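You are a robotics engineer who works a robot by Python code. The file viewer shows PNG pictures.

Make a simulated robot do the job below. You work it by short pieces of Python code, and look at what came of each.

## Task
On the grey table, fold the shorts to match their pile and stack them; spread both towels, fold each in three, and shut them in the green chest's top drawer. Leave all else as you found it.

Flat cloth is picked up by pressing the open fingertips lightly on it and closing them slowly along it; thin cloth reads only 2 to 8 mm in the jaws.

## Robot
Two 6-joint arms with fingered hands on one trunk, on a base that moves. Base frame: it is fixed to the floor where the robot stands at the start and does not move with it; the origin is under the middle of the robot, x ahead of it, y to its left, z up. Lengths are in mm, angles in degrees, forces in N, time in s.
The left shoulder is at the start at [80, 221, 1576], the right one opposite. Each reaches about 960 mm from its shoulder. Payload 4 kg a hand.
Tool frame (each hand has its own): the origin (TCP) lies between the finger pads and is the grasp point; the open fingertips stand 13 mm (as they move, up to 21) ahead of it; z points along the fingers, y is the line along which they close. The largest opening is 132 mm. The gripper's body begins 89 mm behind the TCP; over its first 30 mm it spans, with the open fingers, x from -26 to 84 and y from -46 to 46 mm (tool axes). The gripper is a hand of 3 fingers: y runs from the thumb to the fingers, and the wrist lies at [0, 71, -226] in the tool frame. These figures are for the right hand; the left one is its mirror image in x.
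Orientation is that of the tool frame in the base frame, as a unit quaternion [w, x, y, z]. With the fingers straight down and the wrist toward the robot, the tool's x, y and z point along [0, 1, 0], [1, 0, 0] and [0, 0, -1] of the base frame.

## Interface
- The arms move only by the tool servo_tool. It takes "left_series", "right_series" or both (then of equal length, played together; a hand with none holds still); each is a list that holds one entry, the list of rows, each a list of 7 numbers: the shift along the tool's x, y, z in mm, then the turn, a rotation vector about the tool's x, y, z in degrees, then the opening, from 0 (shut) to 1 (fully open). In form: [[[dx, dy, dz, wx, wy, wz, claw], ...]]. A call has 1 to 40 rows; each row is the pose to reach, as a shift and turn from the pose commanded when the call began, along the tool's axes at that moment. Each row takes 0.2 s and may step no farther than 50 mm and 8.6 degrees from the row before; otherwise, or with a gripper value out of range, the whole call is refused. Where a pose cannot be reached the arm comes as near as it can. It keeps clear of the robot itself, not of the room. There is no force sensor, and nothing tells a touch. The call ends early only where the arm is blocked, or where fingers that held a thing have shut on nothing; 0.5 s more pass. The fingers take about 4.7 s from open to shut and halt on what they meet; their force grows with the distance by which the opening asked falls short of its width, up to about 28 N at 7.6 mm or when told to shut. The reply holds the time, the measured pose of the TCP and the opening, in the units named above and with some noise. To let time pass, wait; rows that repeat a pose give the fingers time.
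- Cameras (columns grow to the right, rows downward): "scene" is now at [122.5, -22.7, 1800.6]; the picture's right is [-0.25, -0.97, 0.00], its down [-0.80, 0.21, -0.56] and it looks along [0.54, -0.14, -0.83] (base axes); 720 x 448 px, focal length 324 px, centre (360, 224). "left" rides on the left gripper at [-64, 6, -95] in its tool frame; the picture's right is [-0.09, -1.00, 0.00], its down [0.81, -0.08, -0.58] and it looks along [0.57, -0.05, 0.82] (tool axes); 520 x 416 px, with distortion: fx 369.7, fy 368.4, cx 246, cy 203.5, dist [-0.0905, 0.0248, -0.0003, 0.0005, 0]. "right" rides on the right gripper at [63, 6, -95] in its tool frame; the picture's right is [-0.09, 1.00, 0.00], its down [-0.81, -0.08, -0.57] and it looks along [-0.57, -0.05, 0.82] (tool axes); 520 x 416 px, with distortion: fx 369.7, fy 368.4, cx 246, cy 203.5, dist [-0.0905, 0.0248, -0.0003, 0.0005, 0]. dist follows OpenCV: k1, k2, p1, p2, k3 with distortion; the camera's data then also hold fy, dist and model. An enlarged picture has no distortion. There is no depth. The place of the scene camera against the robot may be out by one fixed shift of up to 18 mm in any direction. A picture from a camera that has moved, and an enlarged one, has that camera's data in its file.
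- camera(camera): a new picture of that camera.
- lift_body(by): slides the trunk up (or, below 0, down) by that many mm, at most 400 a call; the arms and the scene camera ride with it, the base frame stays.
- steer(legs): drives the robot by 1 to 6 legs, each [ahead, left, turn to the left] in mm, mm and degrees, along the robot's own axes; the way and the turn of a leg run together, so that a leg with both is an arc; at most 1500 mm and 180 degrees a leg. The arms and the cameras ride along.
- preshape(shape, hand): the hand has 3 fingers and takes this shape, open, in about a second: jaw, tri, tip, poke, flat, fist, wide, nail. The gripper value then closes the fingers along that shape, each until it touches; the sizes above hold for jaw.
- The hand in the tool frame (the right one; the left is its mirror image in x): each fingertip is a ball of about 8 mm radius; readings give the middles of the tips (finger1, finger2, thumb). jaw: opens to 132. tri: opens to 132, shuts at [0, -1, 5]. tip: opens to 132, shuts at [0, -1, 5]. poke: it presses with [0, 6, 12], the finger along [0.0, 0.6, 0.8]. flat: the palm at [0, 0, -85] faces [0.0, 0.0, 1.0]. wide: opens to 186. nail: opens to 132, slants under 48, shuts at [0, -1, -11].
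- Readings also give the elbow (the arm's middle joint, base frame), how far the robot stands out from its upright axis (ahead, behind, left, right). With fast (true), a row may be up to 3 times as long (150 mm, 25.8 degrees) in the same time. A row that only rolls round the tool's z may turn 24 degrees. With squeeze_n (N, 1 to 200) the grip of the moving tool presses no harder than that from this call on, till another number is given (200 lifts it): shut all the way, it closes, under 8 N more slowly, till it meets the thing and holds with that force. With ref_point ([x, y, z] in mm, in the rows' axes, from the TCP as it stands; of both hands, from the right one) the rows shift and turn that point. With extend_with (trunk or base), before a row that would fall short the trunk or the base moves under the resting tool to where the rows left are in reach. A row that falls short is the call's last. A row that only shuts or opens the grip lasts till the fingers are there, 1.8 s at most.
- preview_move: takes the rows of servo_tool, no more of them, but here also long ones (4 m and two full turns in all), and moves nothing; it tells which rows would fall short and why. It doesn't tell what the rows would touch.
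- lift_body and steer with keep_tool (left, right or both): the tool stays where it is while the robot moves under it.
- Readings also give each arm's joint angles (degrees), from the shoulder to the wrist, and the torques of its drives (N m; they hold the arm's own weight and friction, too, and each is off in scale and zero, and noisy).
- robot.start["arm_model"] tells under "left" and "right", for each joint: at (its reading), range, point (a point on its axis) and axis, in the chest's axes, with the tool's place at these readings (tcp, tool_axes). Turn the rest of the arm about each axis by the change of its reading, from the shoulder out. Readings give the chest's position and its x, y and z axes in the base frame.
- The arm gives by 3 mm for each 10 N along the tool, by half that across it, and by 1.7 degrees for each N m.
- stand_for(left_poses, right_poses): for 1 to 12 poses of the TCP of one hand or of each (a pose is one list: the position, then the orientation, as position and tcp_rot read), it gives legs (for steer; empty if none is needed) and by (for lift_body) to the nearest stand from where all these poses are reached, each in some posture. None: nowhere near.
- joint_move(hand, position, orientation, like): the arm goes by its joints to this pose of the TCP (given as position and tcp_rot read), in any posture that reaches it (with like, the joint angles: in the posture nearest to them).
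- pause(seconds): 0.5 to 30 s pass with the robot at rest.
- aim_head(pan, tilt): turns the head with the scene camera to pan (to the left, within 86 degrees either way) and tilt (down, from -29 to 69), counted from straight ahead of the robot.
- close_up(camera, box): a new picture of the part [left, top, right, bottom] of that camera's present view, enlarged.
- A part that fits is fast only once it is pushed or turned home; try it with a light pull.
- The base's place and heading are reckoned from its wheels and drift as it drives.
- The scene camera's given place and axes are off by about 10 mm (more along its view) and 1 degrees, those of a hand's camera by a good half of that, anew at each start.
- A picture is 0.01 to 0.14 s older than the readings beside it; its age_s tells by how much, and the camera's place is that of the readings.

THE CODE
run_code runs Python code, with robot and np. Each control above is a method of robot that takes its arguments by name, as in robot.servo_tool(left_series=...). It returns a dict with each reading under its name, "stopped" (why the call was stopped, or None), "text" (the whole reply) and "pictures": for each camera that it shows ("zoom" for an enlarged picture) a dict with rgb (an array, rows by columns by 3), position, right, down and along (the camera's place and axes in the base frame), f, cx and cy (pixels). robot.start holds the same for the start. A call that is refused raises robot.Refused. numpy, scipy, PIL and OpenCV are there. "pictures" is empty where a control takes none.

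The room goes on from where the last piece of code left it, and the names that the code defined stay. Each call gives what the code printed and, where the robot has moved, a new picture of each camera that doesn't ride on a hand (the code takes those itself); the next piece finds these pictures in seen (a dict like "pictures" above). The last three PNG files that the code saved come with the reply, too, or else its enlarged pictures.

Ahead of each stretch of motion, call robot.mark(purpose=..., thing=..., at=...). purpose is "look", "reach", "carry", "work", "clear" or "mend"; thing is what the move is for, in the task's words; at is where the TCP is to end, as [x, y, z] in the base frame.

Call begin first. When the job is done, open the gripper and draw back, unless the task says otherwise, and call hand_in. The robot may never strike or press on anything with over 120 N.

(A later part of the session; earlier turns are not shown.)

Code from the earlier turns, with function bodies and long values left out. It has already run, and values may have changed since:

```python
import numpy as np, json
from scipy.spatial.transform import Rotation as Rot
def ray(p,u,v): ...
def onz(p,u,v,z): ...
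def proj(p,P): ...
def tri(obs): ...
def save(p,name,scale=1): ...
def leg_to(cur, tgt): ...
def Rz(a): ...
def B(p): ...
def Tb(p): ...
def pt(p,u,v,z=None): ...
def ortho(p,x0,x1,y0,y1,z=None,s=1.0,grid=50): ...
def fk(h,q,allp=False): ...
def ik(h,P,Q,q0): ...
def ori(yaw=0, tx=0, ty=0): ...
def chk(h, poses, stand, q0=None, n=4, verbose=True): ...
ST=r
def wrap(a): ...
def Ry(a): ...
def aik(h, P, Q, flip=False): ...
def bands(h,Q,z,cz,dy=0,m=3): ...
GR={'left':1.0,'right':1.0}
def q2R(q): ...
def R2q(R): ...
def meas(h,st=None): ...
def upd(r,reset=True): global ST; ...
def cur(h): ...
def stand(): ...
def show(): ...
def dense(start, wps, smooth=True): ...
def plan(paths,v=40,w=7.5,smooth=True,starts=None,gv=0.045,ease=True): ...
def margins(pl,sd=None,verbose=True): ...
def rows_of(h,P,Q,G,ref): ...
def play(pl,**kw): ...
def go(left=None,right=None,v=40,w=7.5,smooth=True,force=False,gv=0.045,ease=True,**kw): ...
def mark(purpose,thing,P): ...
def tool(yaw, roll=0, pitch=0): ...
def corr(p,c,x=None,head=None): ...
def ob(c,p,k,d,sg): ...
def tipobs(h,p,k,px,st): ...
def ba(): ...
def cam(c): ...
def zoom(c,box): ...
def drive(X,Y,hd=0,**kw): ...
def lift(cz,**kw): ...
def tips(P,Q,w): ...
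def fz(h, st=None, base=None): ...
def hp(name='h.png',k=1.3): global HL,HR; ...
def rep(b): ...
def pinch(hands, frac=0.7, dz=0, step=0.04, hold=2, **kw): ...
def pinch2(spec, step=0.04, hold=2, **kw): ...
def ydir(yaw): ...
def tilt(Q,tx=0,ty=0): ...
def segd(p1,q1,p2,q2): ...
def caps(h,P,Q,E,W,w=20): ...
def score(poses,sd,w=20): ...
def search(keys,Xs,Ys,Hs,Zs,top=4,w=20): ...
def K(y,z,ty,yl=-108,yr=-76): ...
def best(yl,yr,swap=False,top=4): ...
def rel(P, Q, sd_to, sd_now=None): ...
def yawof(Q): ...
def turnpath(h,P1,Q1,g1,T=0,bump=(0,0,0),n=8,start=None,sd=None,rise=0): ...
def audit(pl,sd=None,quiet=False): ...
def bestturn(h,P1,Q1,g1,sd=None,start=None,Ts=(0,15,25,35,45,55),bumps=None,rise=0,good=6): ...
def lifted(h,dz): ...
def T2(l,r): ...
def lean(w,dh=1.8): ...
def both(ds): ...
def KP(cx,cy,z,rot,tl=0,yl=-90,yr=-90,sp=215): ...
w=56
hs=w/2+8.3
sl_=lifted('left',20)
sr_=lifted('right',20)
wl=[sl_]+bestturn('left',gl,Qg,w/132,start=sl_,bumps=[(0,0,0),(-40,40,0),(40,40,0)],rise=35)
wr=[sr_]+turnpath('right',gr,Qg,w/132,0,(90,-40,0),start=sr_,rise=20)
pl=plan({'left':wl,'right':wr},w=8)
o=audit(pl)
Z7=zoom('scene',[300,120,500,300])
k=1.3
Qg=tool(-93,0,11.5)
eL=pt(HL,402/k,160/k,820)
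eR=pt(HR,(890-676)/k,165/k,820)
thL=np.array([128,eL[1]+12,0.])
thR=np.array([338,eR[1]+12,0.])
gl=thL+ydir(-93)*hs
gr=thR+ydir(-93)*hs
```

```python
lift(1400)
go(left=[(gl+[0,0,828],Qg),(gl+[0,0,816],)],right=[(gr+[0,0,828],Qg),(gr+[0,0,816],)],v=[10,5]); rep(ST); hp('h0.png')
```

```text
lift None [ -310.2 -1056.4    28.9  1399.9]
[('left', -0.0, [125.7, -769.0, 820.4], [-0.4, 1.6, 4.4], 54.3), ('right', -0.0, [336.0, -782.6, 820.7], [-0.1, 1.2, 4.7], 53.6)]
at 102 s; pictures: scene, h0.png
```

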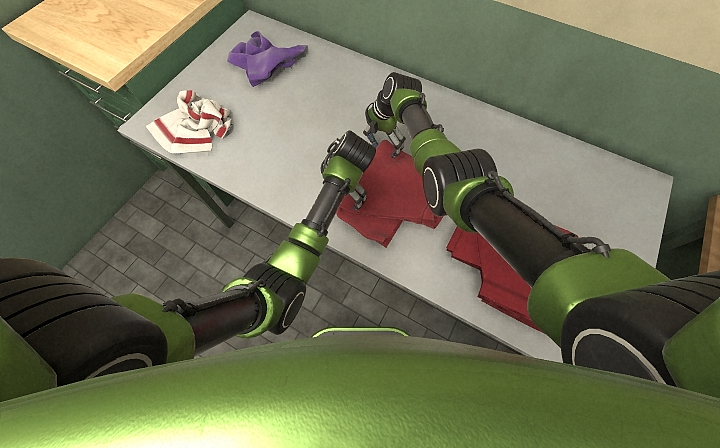

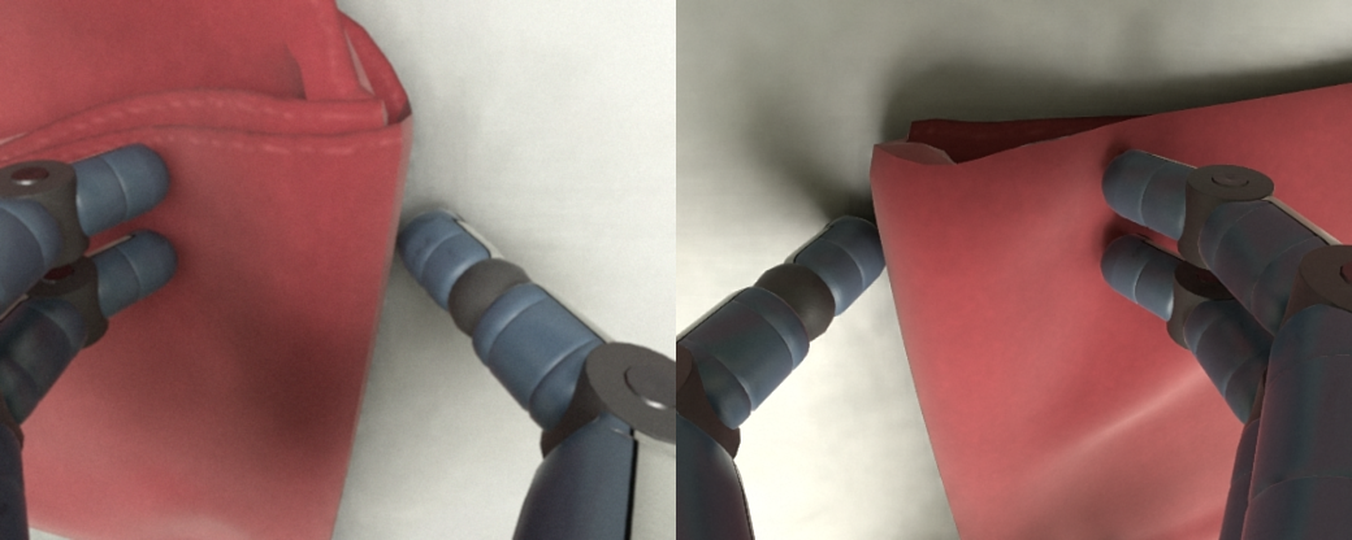

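```python
pl={}
for h in ('left','right'):
    P,Q=cur(h); n=11; g=GR[h]*(1-np.r_[np.arange(1,n+1)/n,1,1]); s=np.clip(np.arange(1,n+3)/6,0,1)
    pl[h]=(P+s[:,None]*(ydir(-93)*8+[0,0,1.5]),np.array([tool(-93,0,11.5+5.5*x) for x in s]),g)
o=audit(pl)
mark('work','shorts',pl['right'][0][-1])
play(pl); rep(ST); hp(); print(ST['left_fingertips'],ST['right_fingertips'])
Z7=zoom('scene',[300,110,480,270]); save(Z7,'z.png',1.3)
```

```text
13 rows: joint -3.6@5 arms -99@3 body -99@3 lowest housing 871
[('left', -0.0, [125.3, -778.7, 819.0], [-0.4, -0.1, 1.5], 15.2), ('right', -0.0, [335.9, -792.0, 818.1], [0.2, -0.2, 0.6], 15.6)]
[[-12.3, 10.7, 3.1], [11.6, 11.1, 3.2], [0.9, -8.4, 0.7]] [[12.1, 11.1, 3.1], [-11.5, 12.6, 3.4], [-0.3, -9.3, -0.3]]
at 106 s; pictures: scene, h.png, z.png
```

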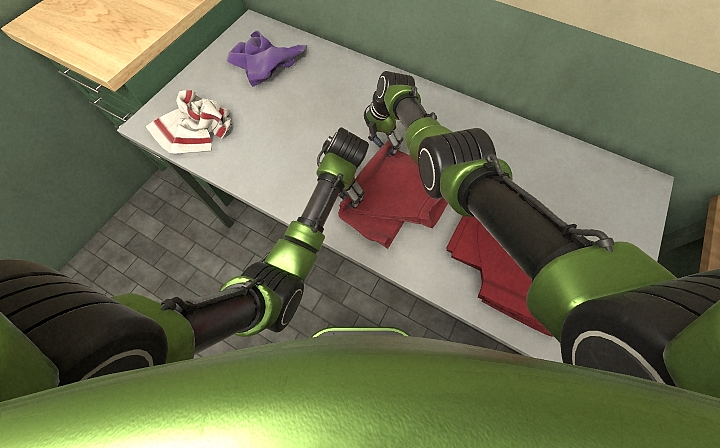

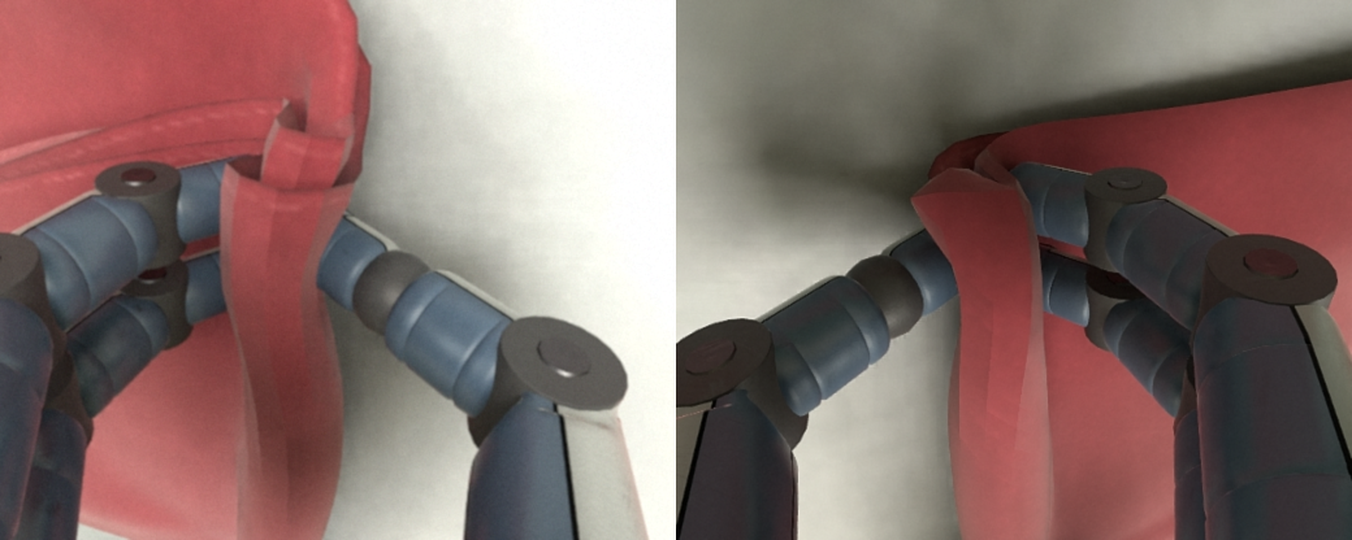

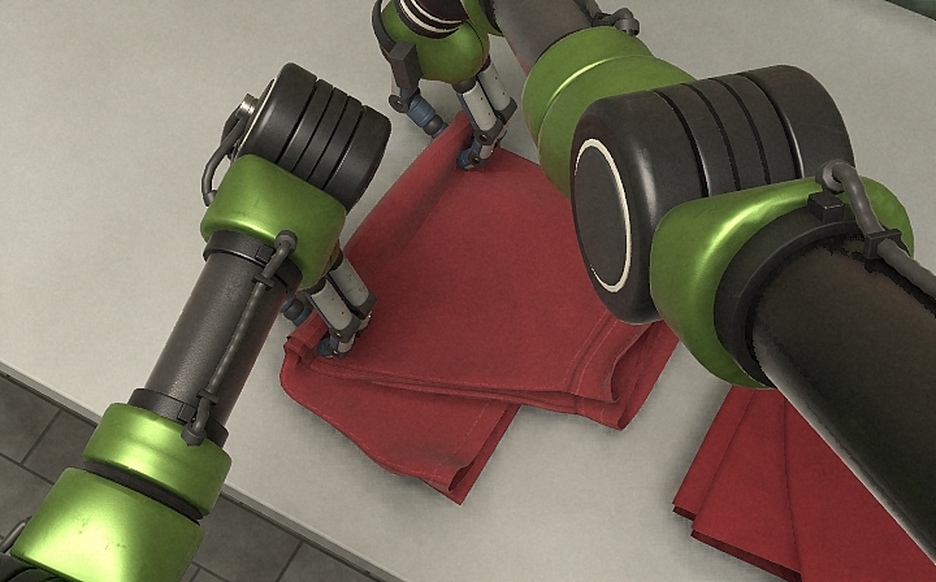

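```python
def KP(cx,cy,z,rot,tl=0,sp=210.8,lean_x=0):
    # rot: turn of the pair from the pick-up; tl: pitch (fingers toward the hanging tail); lean_x: lean of fingers toward table +X
    Rr=Rz(rot-3.6); c=np.array([cx,cy,z]); Q=tilt(tool(-93+rot,0,tl),lean_x)
    return {'left':(c+Rr@[-sp/2,0,0],Q),'right':(c+Rr@[sp/2,0,0],Q)}
print(cur('left')[0],cur('right')[0],stand())
s0=stand()
res=[]
for cz in (1480,1530):
  for X in (-380,-350,-320):
    for Y in (-1050,-1000,-950,-900):
      for Hh in (-10,-20,-30):
        sd=(X,Y,Hh,cz)
        ks=[KP(70,-1245,1115,-83,-25),KP(190,-1255,1010,-83,-10),KP(305,-1262,858,-83,0),KP(350,-1262,865,-83,0)]
        sc=[score(k_,sd,25) for k_ in ks]; m=[min(s[i] for s in sc) for i in range(3)]
        res.append((min(m[0]*3,m[1],m[2]),sd,np.round(m),[round(s[0]) for s in sc]))
res.sort(key=lambda x:-x[0])
for x in res[:8]: print(x[1:])
```

```text
[ 125.7 -778.6  817.5] [ 335.7 -791.8  817.5] (np.float64(-311.49026748243114), np.float64(-1057.2339444341178), 28.930000000000007, np.float64(1400.3))
((-320, -1050, -10, 1480), array([  2.,  75., -29.]), [2, 9, 12, 13])
((-320, -1000, -10, 1480), array([  5.,  69., -36.]), [5, 16, 19, 8])
((-380, -1050, -10, 1480), array([-17., -99., -99.]), [10, 8, 15, -17])
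((-380, -1000, -20, 1480), array([-33., -99., -99.]), [14, 13, -33, -5])
((-380, -950, -20, 1480), array([-30., -99., -99.]), [20, 19, -4, -30])
((-350, -1050, -10, 1480), array([ -0., -99., -99.]), [6, 8, 12, 0])
((-350, -1000, -10, 1480), array([-19., -99., -99.]), [9, 15, 17, -19])
((-350, -950, -20, 1480), array([-19., -99., -99.]), [18, 19, -19, -10])
at 106 s; pictures: none, as the robot has not moved
```

```python
def KP(cx,cy,z,rot,tl=0,dy=0,sp=210.8):
    Rr=Rz(rot-3.6); c=np.array([cx,cy,z]); Q=Rz(rot)@Rot.from_rotvec(np.radians([-tl,0,0])).as_matrix()@tool(-93+dy)
    return {'left':(c+Rr@[-sp/2,0,0],Q),'right':(c+Rr@[sp/2,0,0],Q)}
print(KP(0,0,0,0,17)['left'][1][:,2],cur('left')[1][:,2])
res=[]
for dy in (10,20):
 for cz in (1430,1460,1490):
  for X in (-380,-350,-320,-290):
    for Y in (-1200,-1150,-1100,-1050,-1000):
      for Hh in (0,-10,-20,-30):
        sd=(X,Y,Hh,cz)
        ks=[KP(85,-1240,1105,-83,-25,dy),KP(190,-1244,1010,-83,-10,dy),KP(305,-1247,858,-83,0,dy),KP(350,-1247,865,-83,0,dy)]
        sc=[score(k_,sd,25) for k_ in ks]; m=[min(s[i] for s in sc) for i in range(3)]
        res.append((min(m[0]*3,m[1],m[2]),dy,sd,np.round(m),[round(s[0]) for s in sc]))
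res.sort(key=lambda x:-x[0])
for x in res[:10]: print(x[1:])
```

```text
[ 0.  -0.3 -1. ] [-0.  -0.3 -1. ]
(20, (-350, -1200, -10, 1460), array([ 4., 87., 16.]), [4, 10, 19, 19])
(20, (-380, -1200, 0, 1460), array([ 5., 87., 12.]), [5, 11, 19, 12])
(20, (-320, -1200, -10, 1490), array([ 5., 87., 11.]), [5, 10, 19, 23])
(10, (-380, -1150, -10, 1430), array([ 3., 87., 14.]), [3, 4, 10, 11])
(10, (-350, -1150, -10, 1430), array([ 2., 87.,  7.]), [2, 4, 9, 10])
(10, (-350, -1150, -10, 1460), array([ 4., 87.,  7.]), [4, 4, 10, 13])
(20, (-320, -1150, -20, 1460), array([ 2., 86.,  7.]), [2, 16, 26, 9])
(20, (-350, -1200, 0, 1490), array([ 4., 87.,  6.]), [4, 11, 20, 21])
(20, (-350, -1150, -10, 1460), array([ 6., 86.,  5.]), [6, 16, 25, 20])
(20, (-350, -1150, -10, 1430), array([ 3., 86.,  5.]), [3, 14, 22, 25])
at 106 s; pictures: none, as the robot has not moved
```

```python
SD=(-360,-1190,-8,1460); s1=(*stand()[:3],1460)
hang={h:rel(*v_,SD,s1) for h,v_ in KP(95,-1240,1108,-83,-25,20).items()}
ks=[KP(228,-800,950,-3,5,0),KP(190,-815,1040,-20,-10,8),hang]
st={h:(meas(h)[0]+[0,0,60],meas(h)[1],0) for h in('left','right')}
paths={h:[k_[h] for k_ in ks] for h in('left','right')}
pl=plan(paths,v=30,w=6,starts=st); o=audit(pl,s1); print(o.round(0).T, hang['left'][0],hang['right'][0])
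```

```text
13 rows: joint 7.3@12 arms 33@2 body 16@11 lowest housing 943
[[18. 17. 13. 12. 11. 10. 11. 13. 15. 17. 14.  9.  7.]
 [45. 35. 33. 39. 52. 66. 69. 73. 77. 81. 85. 86. 87.]
 [53. 47. 41. 36. 31. 26. 22. 19. 17. 17. 16. 16. 16.]] [  14.1 -743.5 1108. ] [ 150.5 -904.2 1108. ]
at 106 s; pictures: none, as the robot has not moved
```

```python
mark('carry','shorts',hang['right'][0])
lift(1460)
play(plan(paths,v=28,w=5.5)); show(); hp()
Z7=zoom('scene',[240,80,500,330]); save(Z7,'z.png',1.3)
```

```text
lift None [ -310.  -1056.1    28.9  1459.6]
left [  15.2 -743.4 1108.8] z-ax [0.3, 0.3, -0.91] y-ax [-0.42, -0.81, -0.41] w 14.8 dev [1.2 0.1 0.8] q [-37.8, -7.0, 0.0, 139.3, -54.9, -90.7, -130.4] tq [0.11, 4.4, 0.36, 6.58, -0.74, 0.28, -0.46]
right [ 149.7 -906.4 1109.6] z-ax [0.3, 0.29, -0.91] y-ax [-0.42, -0.81, -0.4] w 14.8 dev [-0.7 -2.2  1.6] q [-15.3, -8.1, 0.0, 140.7, 11.4, -69.3, 163.0] tq [1.15, 4.98, -0.3, 4.97, -0.17, 0.65, 0.0]
stand [ -312.4 -1057.7    28.9  1459.6] t 111.3 stopped None
at 112 s; pictures: scene, h.png, z.png
```

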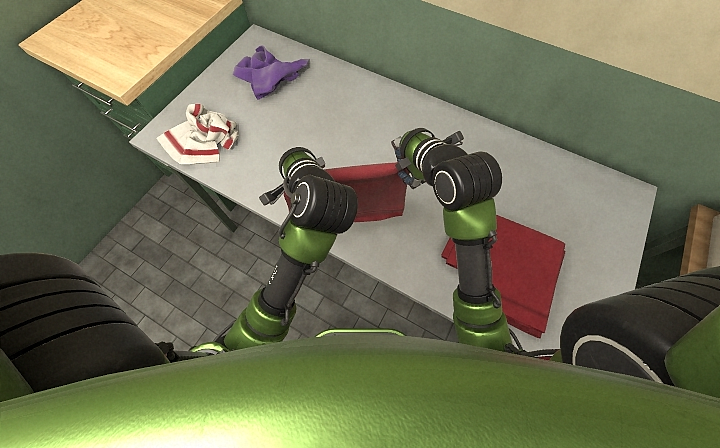

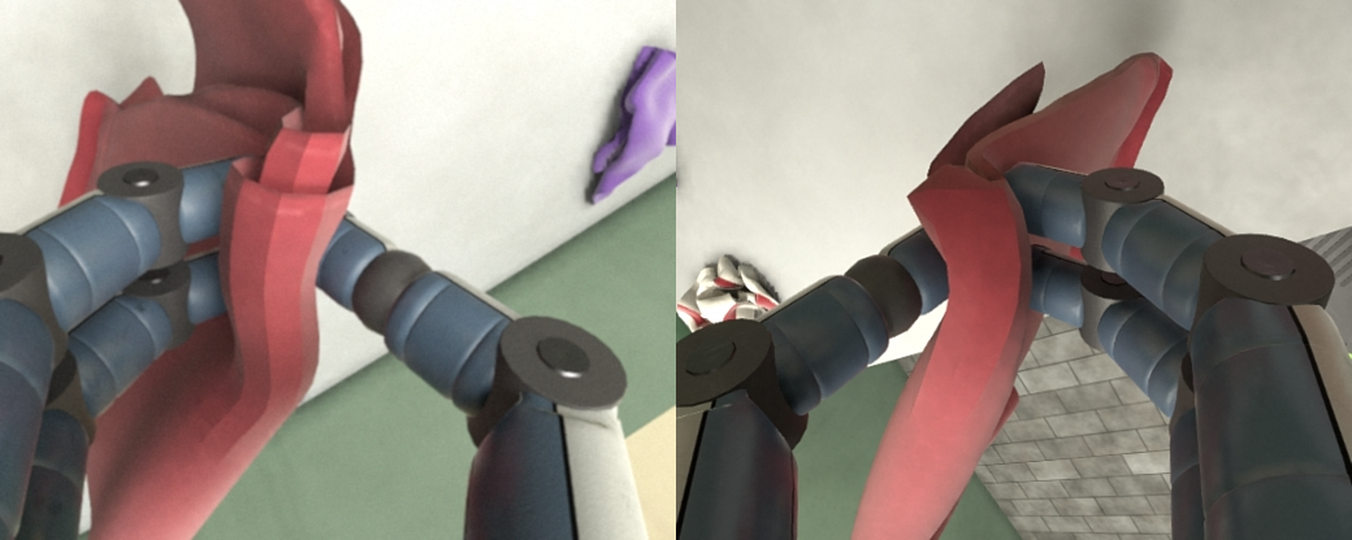

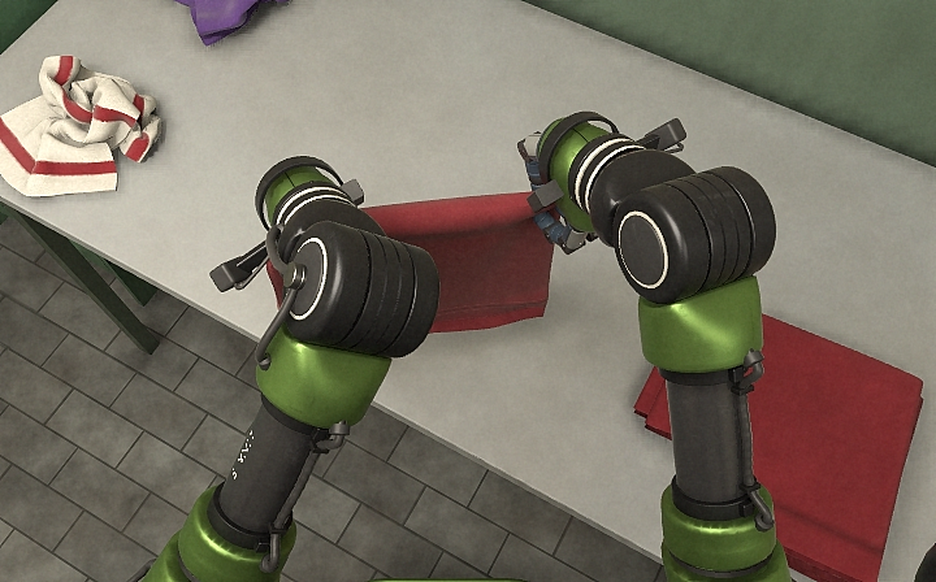

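```python
k=1.3
X,e=tri([(Z7,543/k,316/k),(HR,(1158-676)/k,55/k)]); print('tail',Tb(X),e)
ZP0=zoom('scene',[430,205,580,345]); save(ZP0,'zp0.png',1.5)
if Tb(X)[2]>845:
    mark('carry','shorts',(101,-1345,1108))
    drive(*SD[:3]); show(); hp()
    ZP1=zoom('scene',[260,120,500,320]); save(ZP1,'z.png',1.5)
```

```text
tail [ 163.6 -927.3  869.5] [4.6, 4.6]
drive [ -70. -123.  -37.] None [ -360.7 -1194.8    -7.7  1459.6] [ -362.3 -1190.1     0. ]
left [   89.9 -1136.4  1109. ] z-ax [0.42, 0.06, -0.91] y-ax [-0.82, -0.4, -0.41] w 14.8 dev None q [-37.8, -7.0, 0.0, 139.3, -55.0, -90.8, -130.4] tq [0.24, 3.92, 0.3, 6.98, -0.69, 0.36, -0.43]
right [  101.4 -1347.8  1110. ] z-ax [0.42, 0.06, -0.91] y-ax [-0.82, -0.4, -0.4] w 14.8 dev None q [-15.3, -8.0, 0.0, 140.6, 11.5, -69.4, 163.0] tq [0.22, 4.93, -0.84, 4.87, -0.16, 0.71, 0.07]
stand [ -360.7 -1194.8    -7.7  1459.6] t 116.1 stopped None
at 117 s; pictures: scene, zp0.png, h.png, z.png
```

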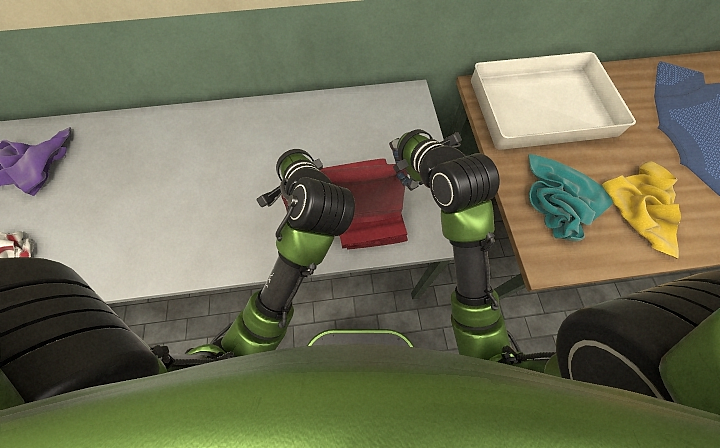

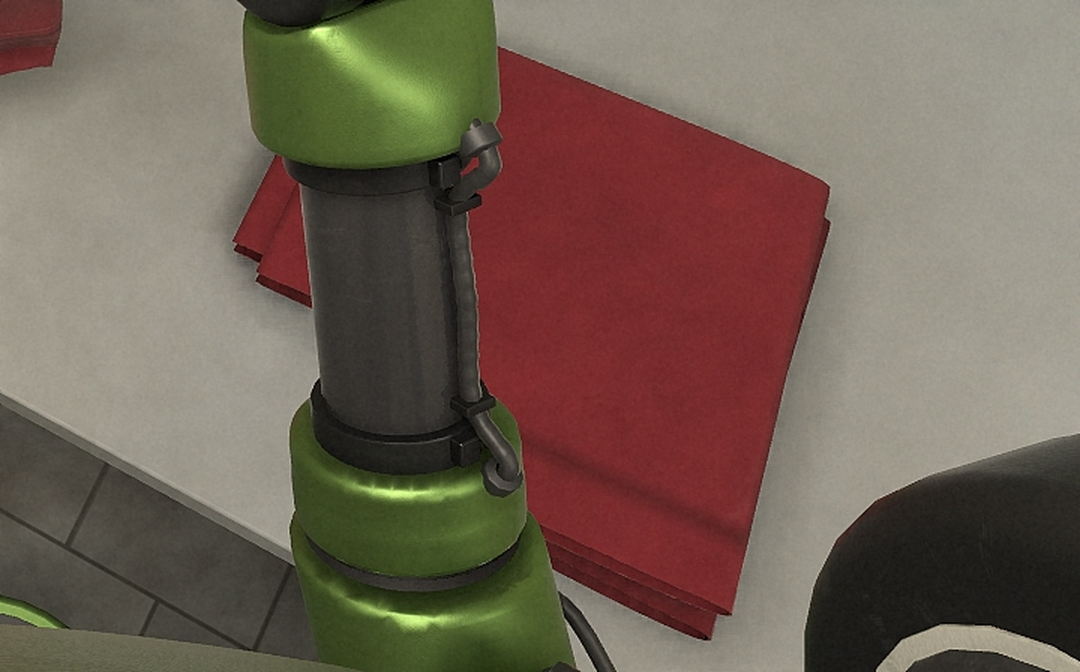

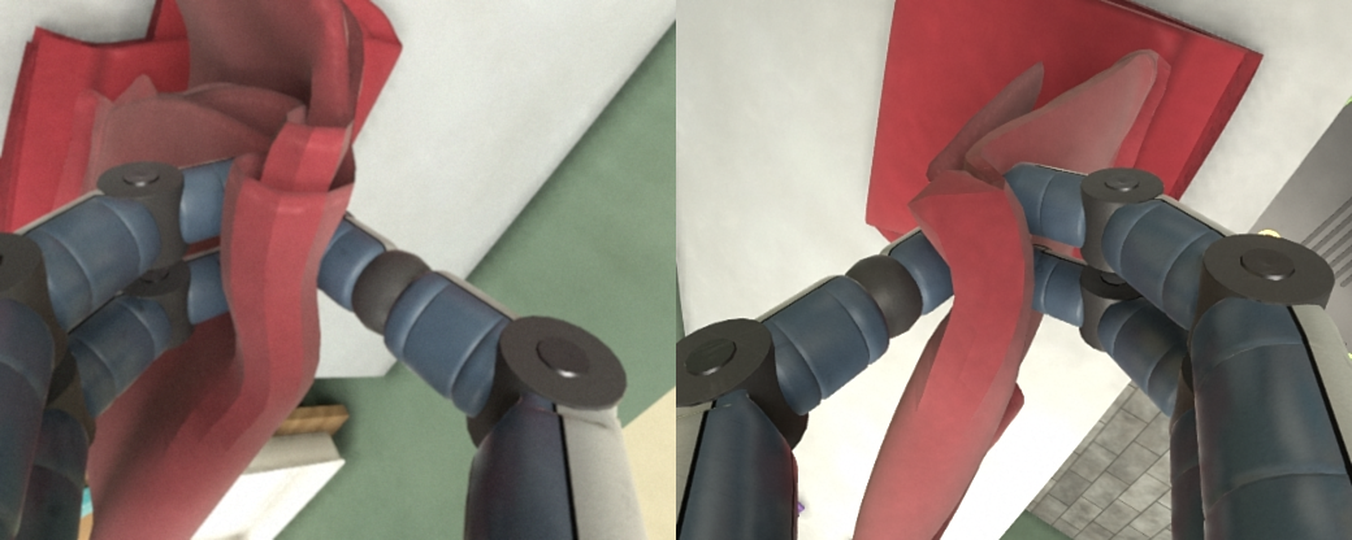

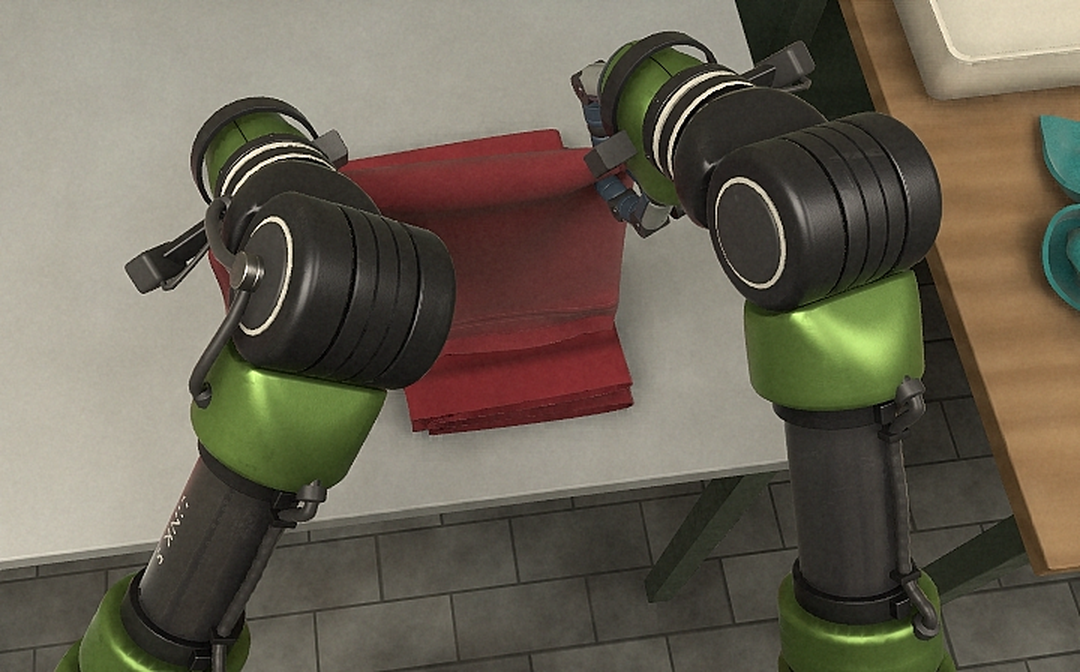

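```python
k=1.3
def T_(*o): X,e=tri(o); return Tb(X).round(1),e
print('far right',T_((ZP1,557/1.5,130/1.5),(HL,402/k,44/k),(ZP0,828/1.5,187/1.5)),T_((ZP1,557/1.5,130/1.5),(HL,402/k,44/k)))
print('near right',T_((ZP1,632/1.5,383/1.5),(HR,(1248-676)/k,50/k),(HL,37/k,29/k),(ZP0,733/1.5,612/1.5)),T_((HR,(1248-676)/k,50/k),(HL,37/k,29/k)))
print('far left',pt(HR,(865-676)/k,222/k,835),'fold edge',pt(HR,(895-676)/k,0,835),'near left',pt(ZP1,411/1.5,419/1.5,835))
print('tail',T_((ZP1,613/1.5,327/1.5),(HR,(1158-676)/k,55/k)), 'hem inner',pt(HR,(1043-676)/k,62/k,955))
```

```text
far right (array([ -120.2, -1146.7,  1455.3]), [102.4, 82.3, 47.8]) (array([ -723.9, -1078.4,  2258.2]), [55.8, 55.8])
near right (array([   61.3, -1351.9,   768.7]), [48.2, 34.5, 138.9, 62.0]) (array([   42.8, -1352.6,   303.5]), [21.4, 21.4])
far left [  304.6 -1100.6   835. ] fold edge [  318.9 -1321.5   835. ] near left [   46.6 -1194.2   835. ]
tail (array([  102.2, -1370.5,   857.8]), [5.7, 5.7]) hem inner [  149.5 -1353.2   955. ]
at 117 s; pictures: none, as the robot has not moved
```

```python
print('far left',T_((HL,402/k,44/k),(HR,(865-676)/k,222/k)))
print('near left',T_((HL,37/k,29/k),(ZP1,411/1.5,419/1.5)))
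print('near right',T_((ZP1,632/1.5,383/1.5),(HR,(1248-676)/k,50/k)),T_((ZP1,632/1.5,383/1.5),(ZP0,733/1.5,612/1.5)))
print('far right',T_((ZP1,557/1.5,130/1.5),(ZP0,828/1.5,187/1.5)))
for z in (825,835,845): print(z,pt(ZP1,557/1.5,130/1.5,z),pt(ZP1,632/1.5,383/1.5,z),pt(HR,(1248-676)/k,50/k,z),pt(HR,(865-676)/k,222/k,z),pt(HL,402/k,44/k,z))
```

```text
far left (array([  310.1, -1091.2,   822.4]), [2.0, 2.0])
near left (array([   44.3, -1191.5,   833.6]), [3.8, 3.8])
near right (array([   56.9, -1388. ,   826.3]), [0.8, 0.8]) (array([   52.2, -1383.6,   847.2]), [2.8, 2.8])
far right (array([  303.3, -1360. ,   861.3]), [1.7, 1.7])
825 [  326.3 -1366.2   825. ] [   57.8 -1387.6   825. ] [   56.4 -1388.6   825. ] [  310.7 -1092.2   825. ] [  305.6 -1091.4   825. ]
835 [  319.4 -1364.4   835. ] [   53.9 -1385.5   835. ] [   57.  -1389.1   835. ] [  304.6 -1100.6   835. ] [  297.9 -1091.2   835. ]
845 [  312.5 -1362.6   845. ] [   50.1 -1383.4   845. ] [   57.7 -1389.7   845. ] [  298.5 -1109.    845. ] [  290.3 -1091.    845. ]
at 117 s; pictures: none, as the robot has not moved
```

```python
def lay(x0):
    return [KP(x0,-1246,1085,-83,-27,20),KP(x0+40,-1245,1045,-83,-22,20),KP(165,-1243,985,-83,-12,18),KP(245,-1241,915,-83,0,16),KP(285,-1240,860,-83,8,15)]
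for dX in (0,-30,-60):
  sd=(stand()[0]+dX,*stand()[1:]); ks=lay(32); paths={h:[k_[h] for k_ in ks] for h in('left','right')}
  st={h:(meas(h)[0]+[dX,0,0],meas(h)[1],0) for h in('left','right')}
  pl=plan(paths,v=25,w=5,starts=st); o=audit(pl,sd); print(o.round(0).T[[0,2]])
```

```text
18 rows: joint 0.6@2 arms 86@0 body 2@2 lowest housing 917
[[  5.   2.   1.   2.   7.  10.  10.  10.   9.   9.   9.   8.   8.   8.   8.   8.   8.   9.]
 [ 13.   4.   2.   3.   8.  15.  20.  24.  26.  27.  31.  37.  47.  59.  73.  89. 106. 113.]]
17 rows: joint 4.4@1 arms 86@0 body 7@1 lowest housing 917
[[  6.   4.   7.  11.  11.  11.  10.  10.  10.   9.   9.   9.   9.   9.   9.  10.  11.]
 [ 14.   7.   8.  15.  20.  24.  26.  28.  31.  38.  49.  61.  76.  92. 111. 130. 138.]]
17 rows: joint -12.1@16 arms -99@15 body -99@15 lowest housing 917
[[  7.   9.  11.  12.  11.  11.  11.  10.  10.  10.  10.  10.  10.  10.  11.  -3. -12.]
 [ 15.  14.  18.  22.  25.  27.  29.  34.  42.  53.  66.  81.  97. 115. 136. -99. -99.]]
at 117 s; pictures: none, as the robot has not moved
```

```python
def preview(pl):
    r=robot.preview_move(**{h+'_series':[rows_of(h,P[:40],Q[:40],G[:40],cur(h))] for h,(P,Q,G) in pl.items()}); print(r['text'][:500]); return r
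ks=lay(40); paths={h:[k_[h] for k_ in ks[:3]] for h in('left','right')}
pl=plan(paths,v=22,w=5); audit(pl); r=preview(pl)
```

```text
12 rows: joint 1.6@2 arms 86@0 body 3@2 lowest housing 1041
every row is in reach
left fingertips at the last pose, as now bent (base frame): [[404.0, -1284.0, 979.0], [404.0, -1308.0, 979.0], [423.0, -1295.0, 987.0]]
right fingertips at the last pose, as now bent (base frame): [[338.0, -1507.0, 980.0], [338.0, -1483.0, 979.0], [357.0, -1495.0, 985.0]]
at 119 s; pictures: scene
```

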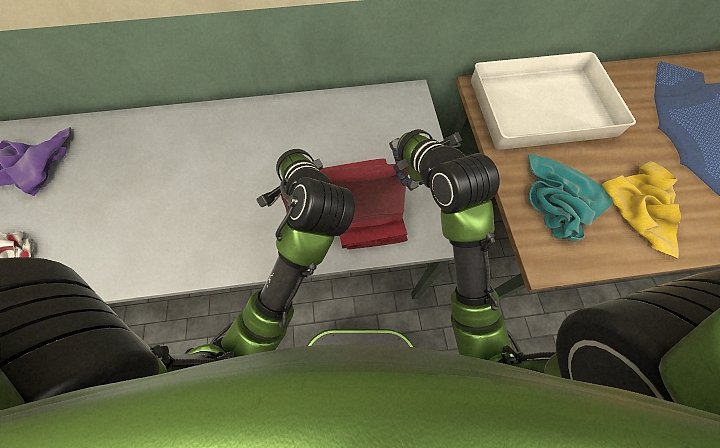

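```python
mark('carry','shorts',ks[-1]['right'][0])
play(pl); show(); hp()
ZP1=zoom('scene',[260,100,500,300]); save(ZP1,'z.png',1.5)
```

```text
left [  158.9 -1136.5   985. ] z-ax [0.21, 0.03, -0.98] y-ax [-0.9, -0.38, -0.2] w 14.4 dev [0.1 1.3 0. ] q [-24.1, -2.0, 0.0, 116.7, -38.7, -79.1, -129.8] tq [-0.68, 6.86, 0.32, 7.26, -0.23, 0.16, -0.37]
right [  171.7 -1346.7   985.1] z-ax [0.21, 0.02, -0.98] y-ax [-0.91, -0.37, -0.2] w 14.4 dev [0.4 1.5 0.1] q [-14.4, 1.2, 0.0, 113.2, 10.8, -63.7, 163.1] tq [0.54, 6.71, -0.66, 5.54, -0.06, 0.73, 0.11]
stand [ -358.9 -1192.2    -7.7  1459.6] t 121.9 stopped None
at 122 s; pictures: scene, h.png, z.png
```

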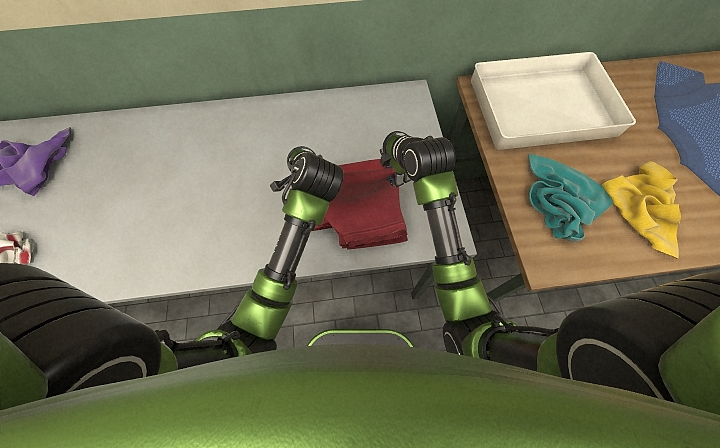

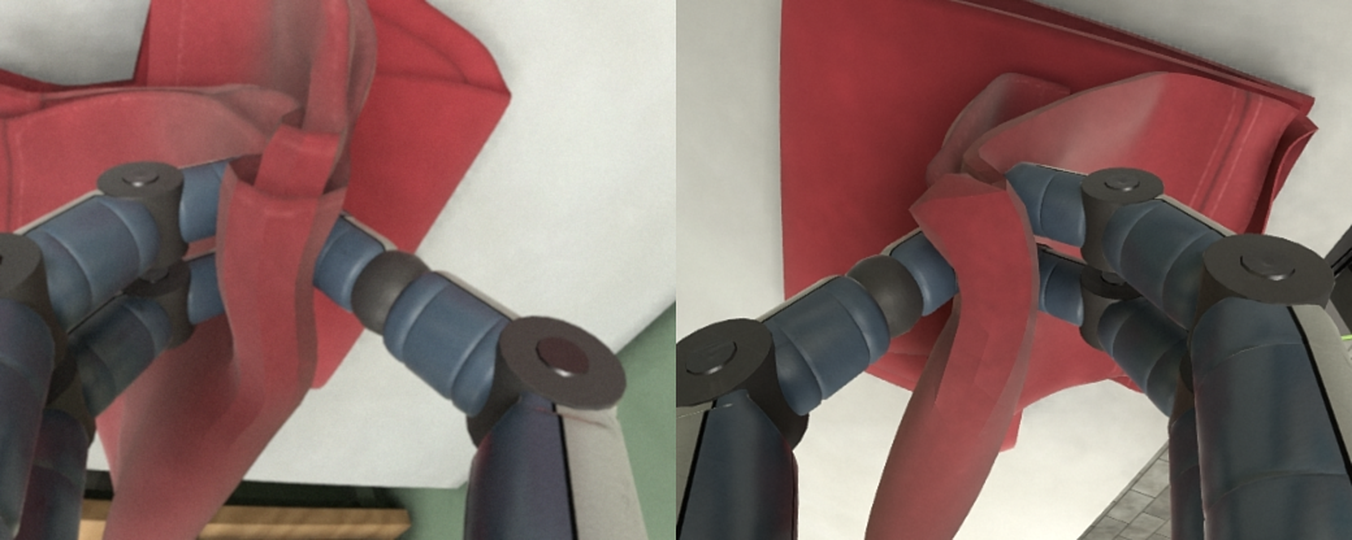

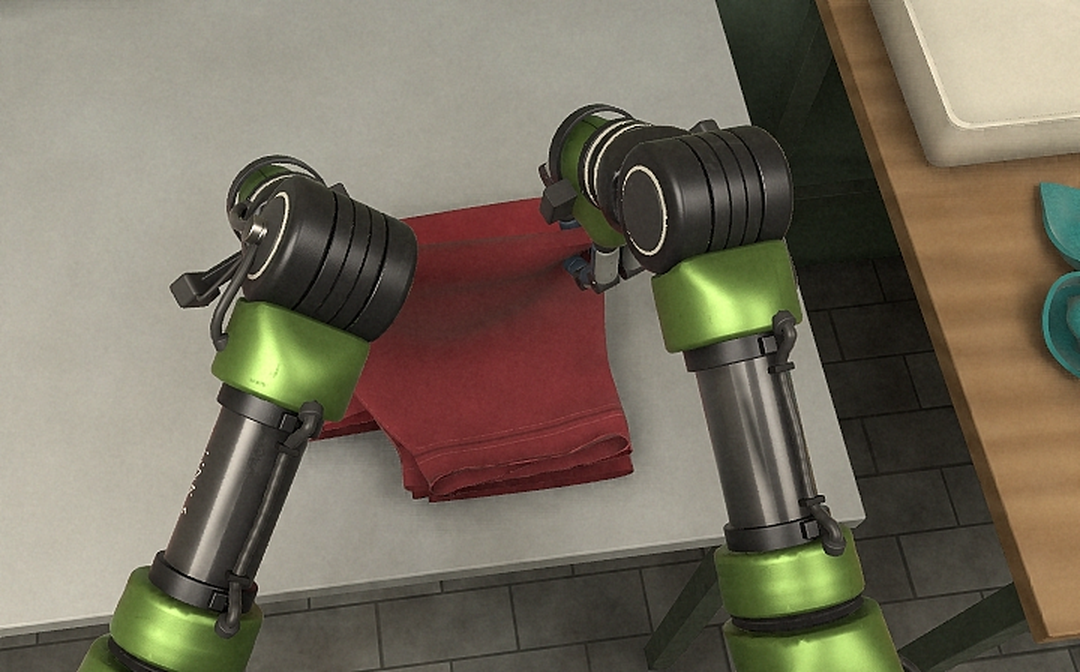

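```python
ks=[KP(240,-1241,920,-83,0,16),KP(280,-1239,857,-83,8,15)]; paths={h:[k_[h] for k_ in ks] for h in('left','right')}
pl=plan(paths,v=22,w=5); o=audit(pl); assert o[:,0].min()>0
play(pl); rep(ST); hp('h0.png')
ZP1=zoom('scene',[260,100,500,300]); save(ZP1,'z0.png',1.5)
```

```text
10 rows: joint 7.7@5 arms 87@0 body 28@0 lowest housing 914
[('left', -0.0, [274.0, -1132.4, 858.3], [0.3, 1.4, 1.3], 14.4), ('right', -0.0, [286.3, -1341.9, 858.1], [0.0, 2.3, 1.1], 14.1)]
at 125 s; pictures: scene, h0.png, z0.png
```

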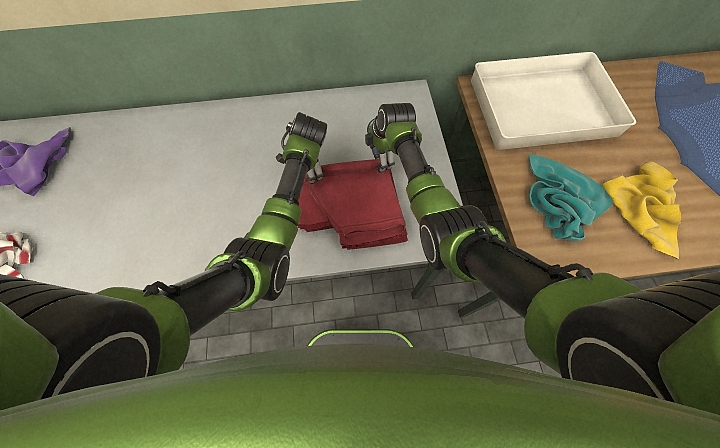

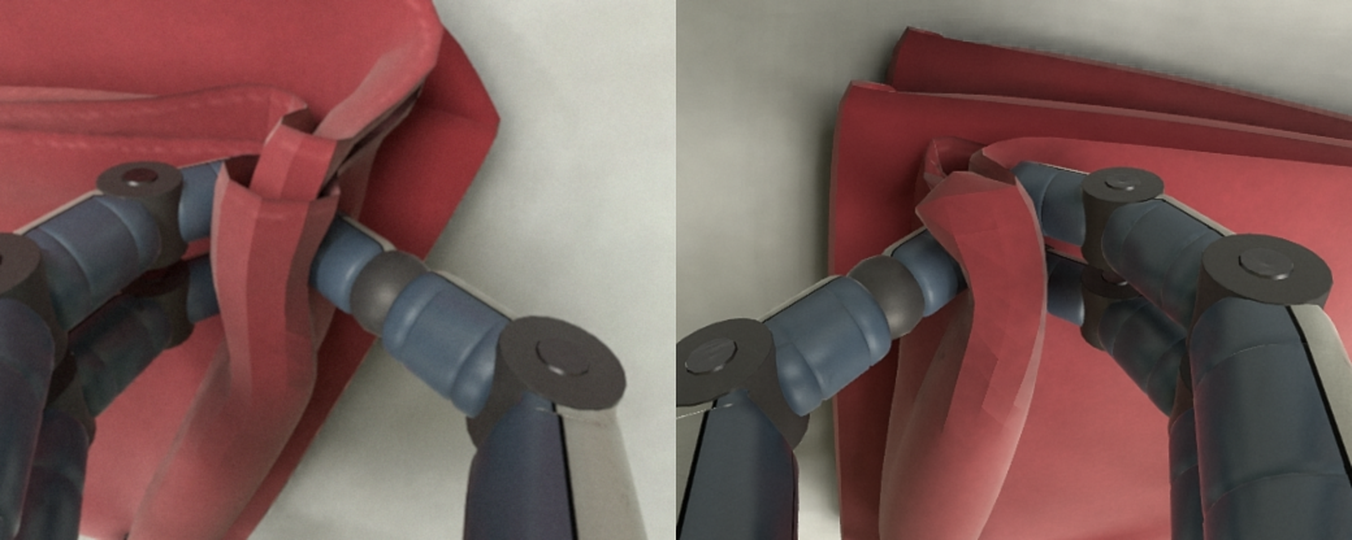

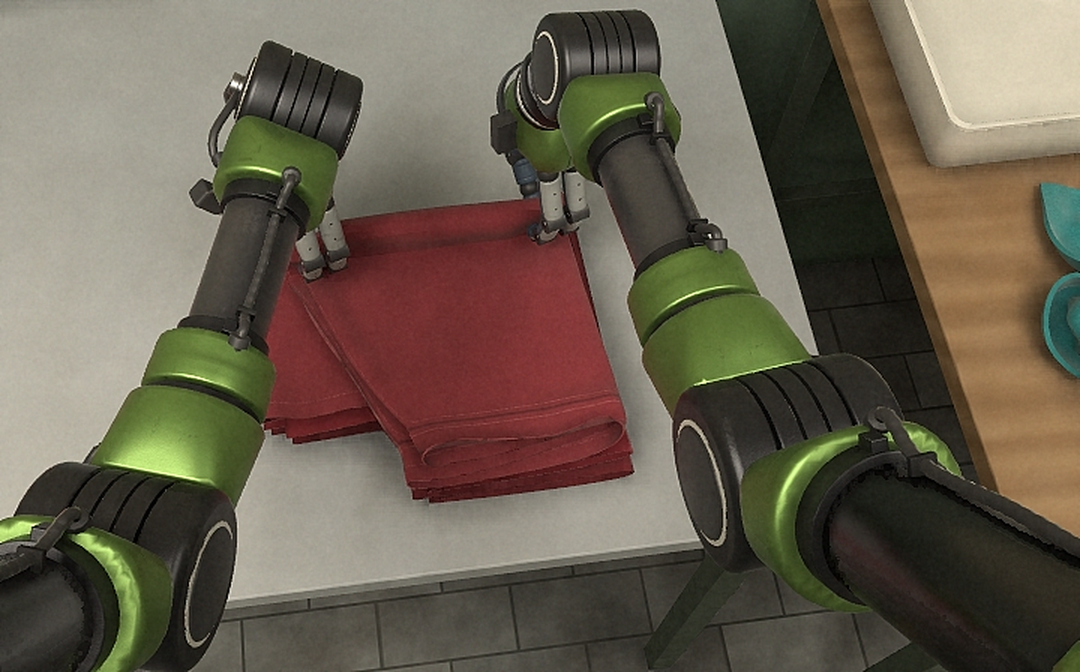

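```python
paths={}
for h in ('left','right'):
    P,Q=cur(h); y=Q[:,1]*[1,1,0]; y/=np.linalg.norm(y); Q2=tilt(Q,14)
    paths[h]=[(P-y*18+[0,0,3],tilt(Q,8),0.45),(P-y*18+[28,2,12],Q2,0.5),(P-y*18+[36,2,55],Q2,0.5)]
pl=plan(paths,v=16); o=audit(pl); assert o[:,0].min()>0
mark('clear','shorts',paths['right'][-1][0])
play(pl); hp()
ZP1=zoom('scene',[260,100,500,300]); save(ZP1,'z.png',1.5)
```

```text
17 rows: joint 8.4@0 arms 87@0 body 96@9 lowest housing 914
at 129 s; pictures: scene, h.png, z.png
```

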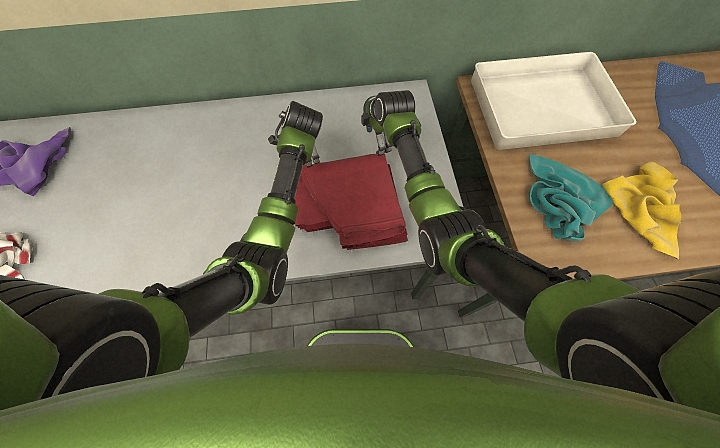

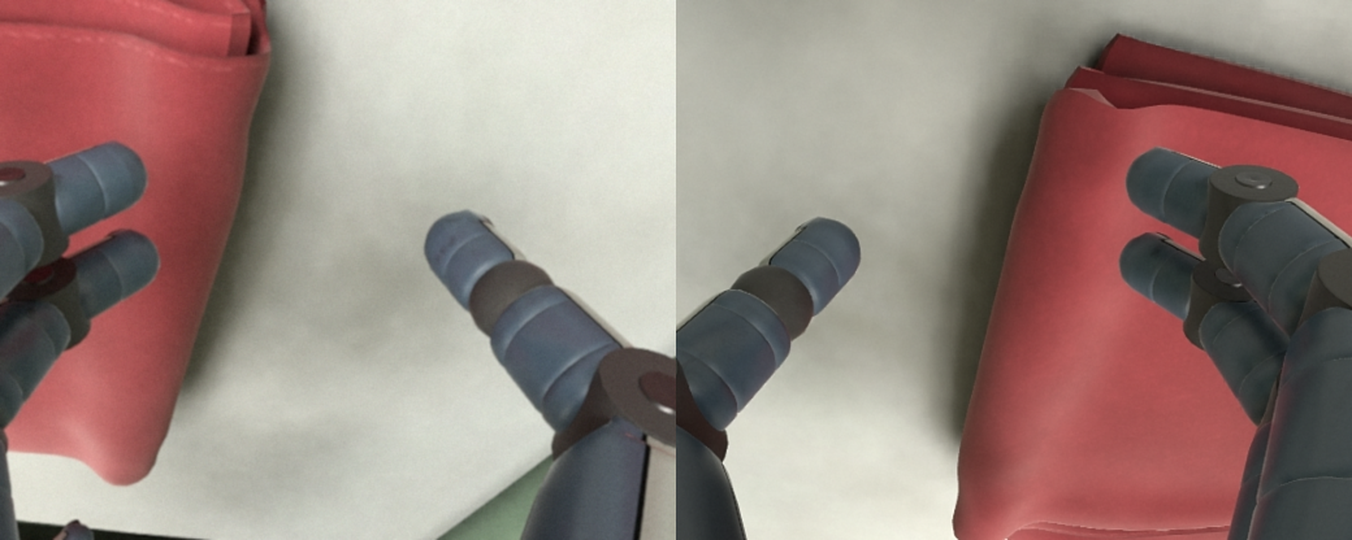

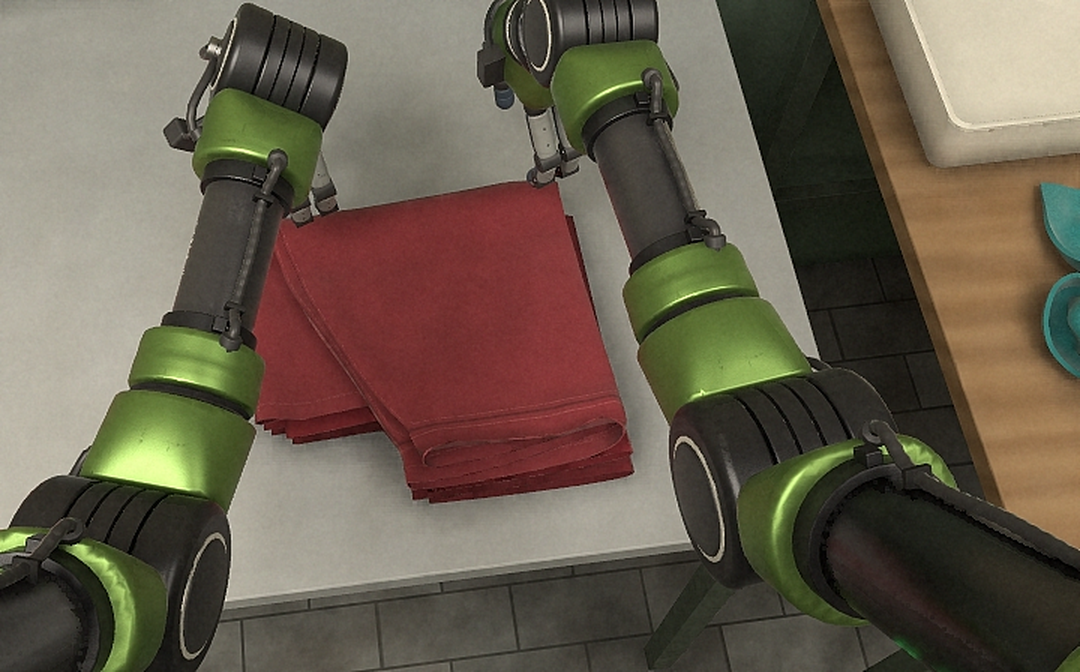

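```python
SD=(-400,-215,0,1460)
a=rel((110,-20,985),tool(-125),SD); b=rel((110,-410,985),tool(-125),SD)
print(a[0],b[0])
wl=turnpath('left',*a,0.45,rise=20,n=4); wr=turnpath('right',*b,0.45,rise=20,n=4)
pl=plan({'left':wl,'right':wr},v=45,w=8); o=audit(pl)
Zt=zoom('scene',[0,110,120,290]); save(Zt,'z.png',1.5)
```

```text
[  174.6 -1067.2   984.6] [  122.5 -1453.7   984.6]
8 rows: joint 10.4@0 arms 94@0 body 51@7 lowest housing 978
at 129 s; pictures: z.png
```

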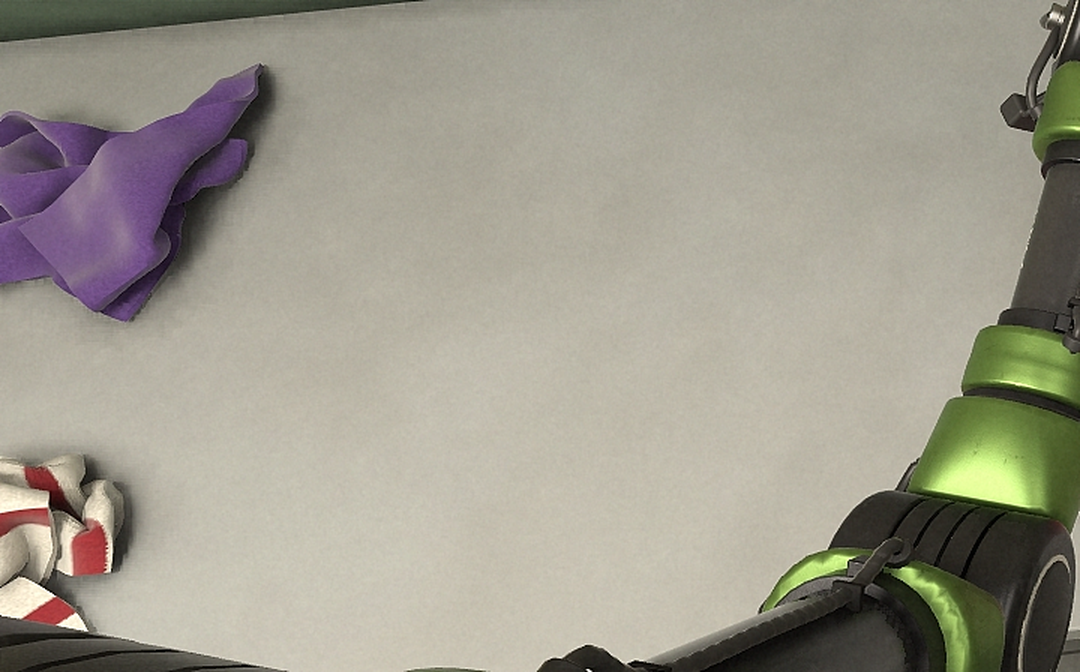

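```python
show()
mark('reach','white towel',(110,-410,985))
play(pl)
ZS=zoom('scene',[270,135,440,270]); save(ZS,'zs.png',1.3)
drive(*SD[:3]); show(); hp()
S6=cam('scene')
```

```text
left [  327.4 -1124.4   911.2] z-ax [0.11, -0.02, -0.99] y-ax [-0.94, -0.32, -0.1] w 65.4 dev [ 0.7  1.5 -0.8] q [-10.4, 20.5, 0.0, 77.3, -27.2, -60.3, -136.3] tq [-0.84, 12.5, 0.3, 7.46, 0.0, 0.17, -0.27]
right [  339.8 -1334.1   911.2] z-ax [0.1, -0.02, -0.99] y-ax [-0.94, -0.32, -0.09] w 65.4 dev [ 0.5  2.2 -0.8] q [-14.7, 29.7, 0.0, 63.0, 8.6, -47.8, 164.0] tq [0.93, 13.45, -0.36, 4.72, 0.03, 0.4, 0.15]
stand [ -356.9 -1192.4    -7.7  1459.6] t 128.7 stopped None
drive [-103.  971.    8.] None [-388.9 -205.    -0.2 1459.6] [-391.  -204.8    0. ]
left [123.6  -9.6 984.3] z-ax [0.0, -0.0, -1.0] y-ax [-0.58, -0.82, -0.0] w 59.3 dev None q [-11.7, 6.0, 0.0, 110.7, -36.5, -96.6, -124.2] tq [-0.94, 7.78, 0.26, 7.19, -0.16, 0.01, -0.25]
right [ 122.3 -399.6  984.6] z-ax [0.0, 0.0, -1.0] y-ax [-0.58, -0.82, 0.0] w 59.3 dev None q [4.3, 5.2, 0.0, 111.9, 33.5, -93.2, 129.8] tq [0.36, 7.31, -0.18, 5.29, 0.33, 0.29, 0.17]
stand [-388.9 -205.    -0.2 1459.6] t 136.2 stopped None
at 136 s; pictures: scene, zs.png, h.png
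```

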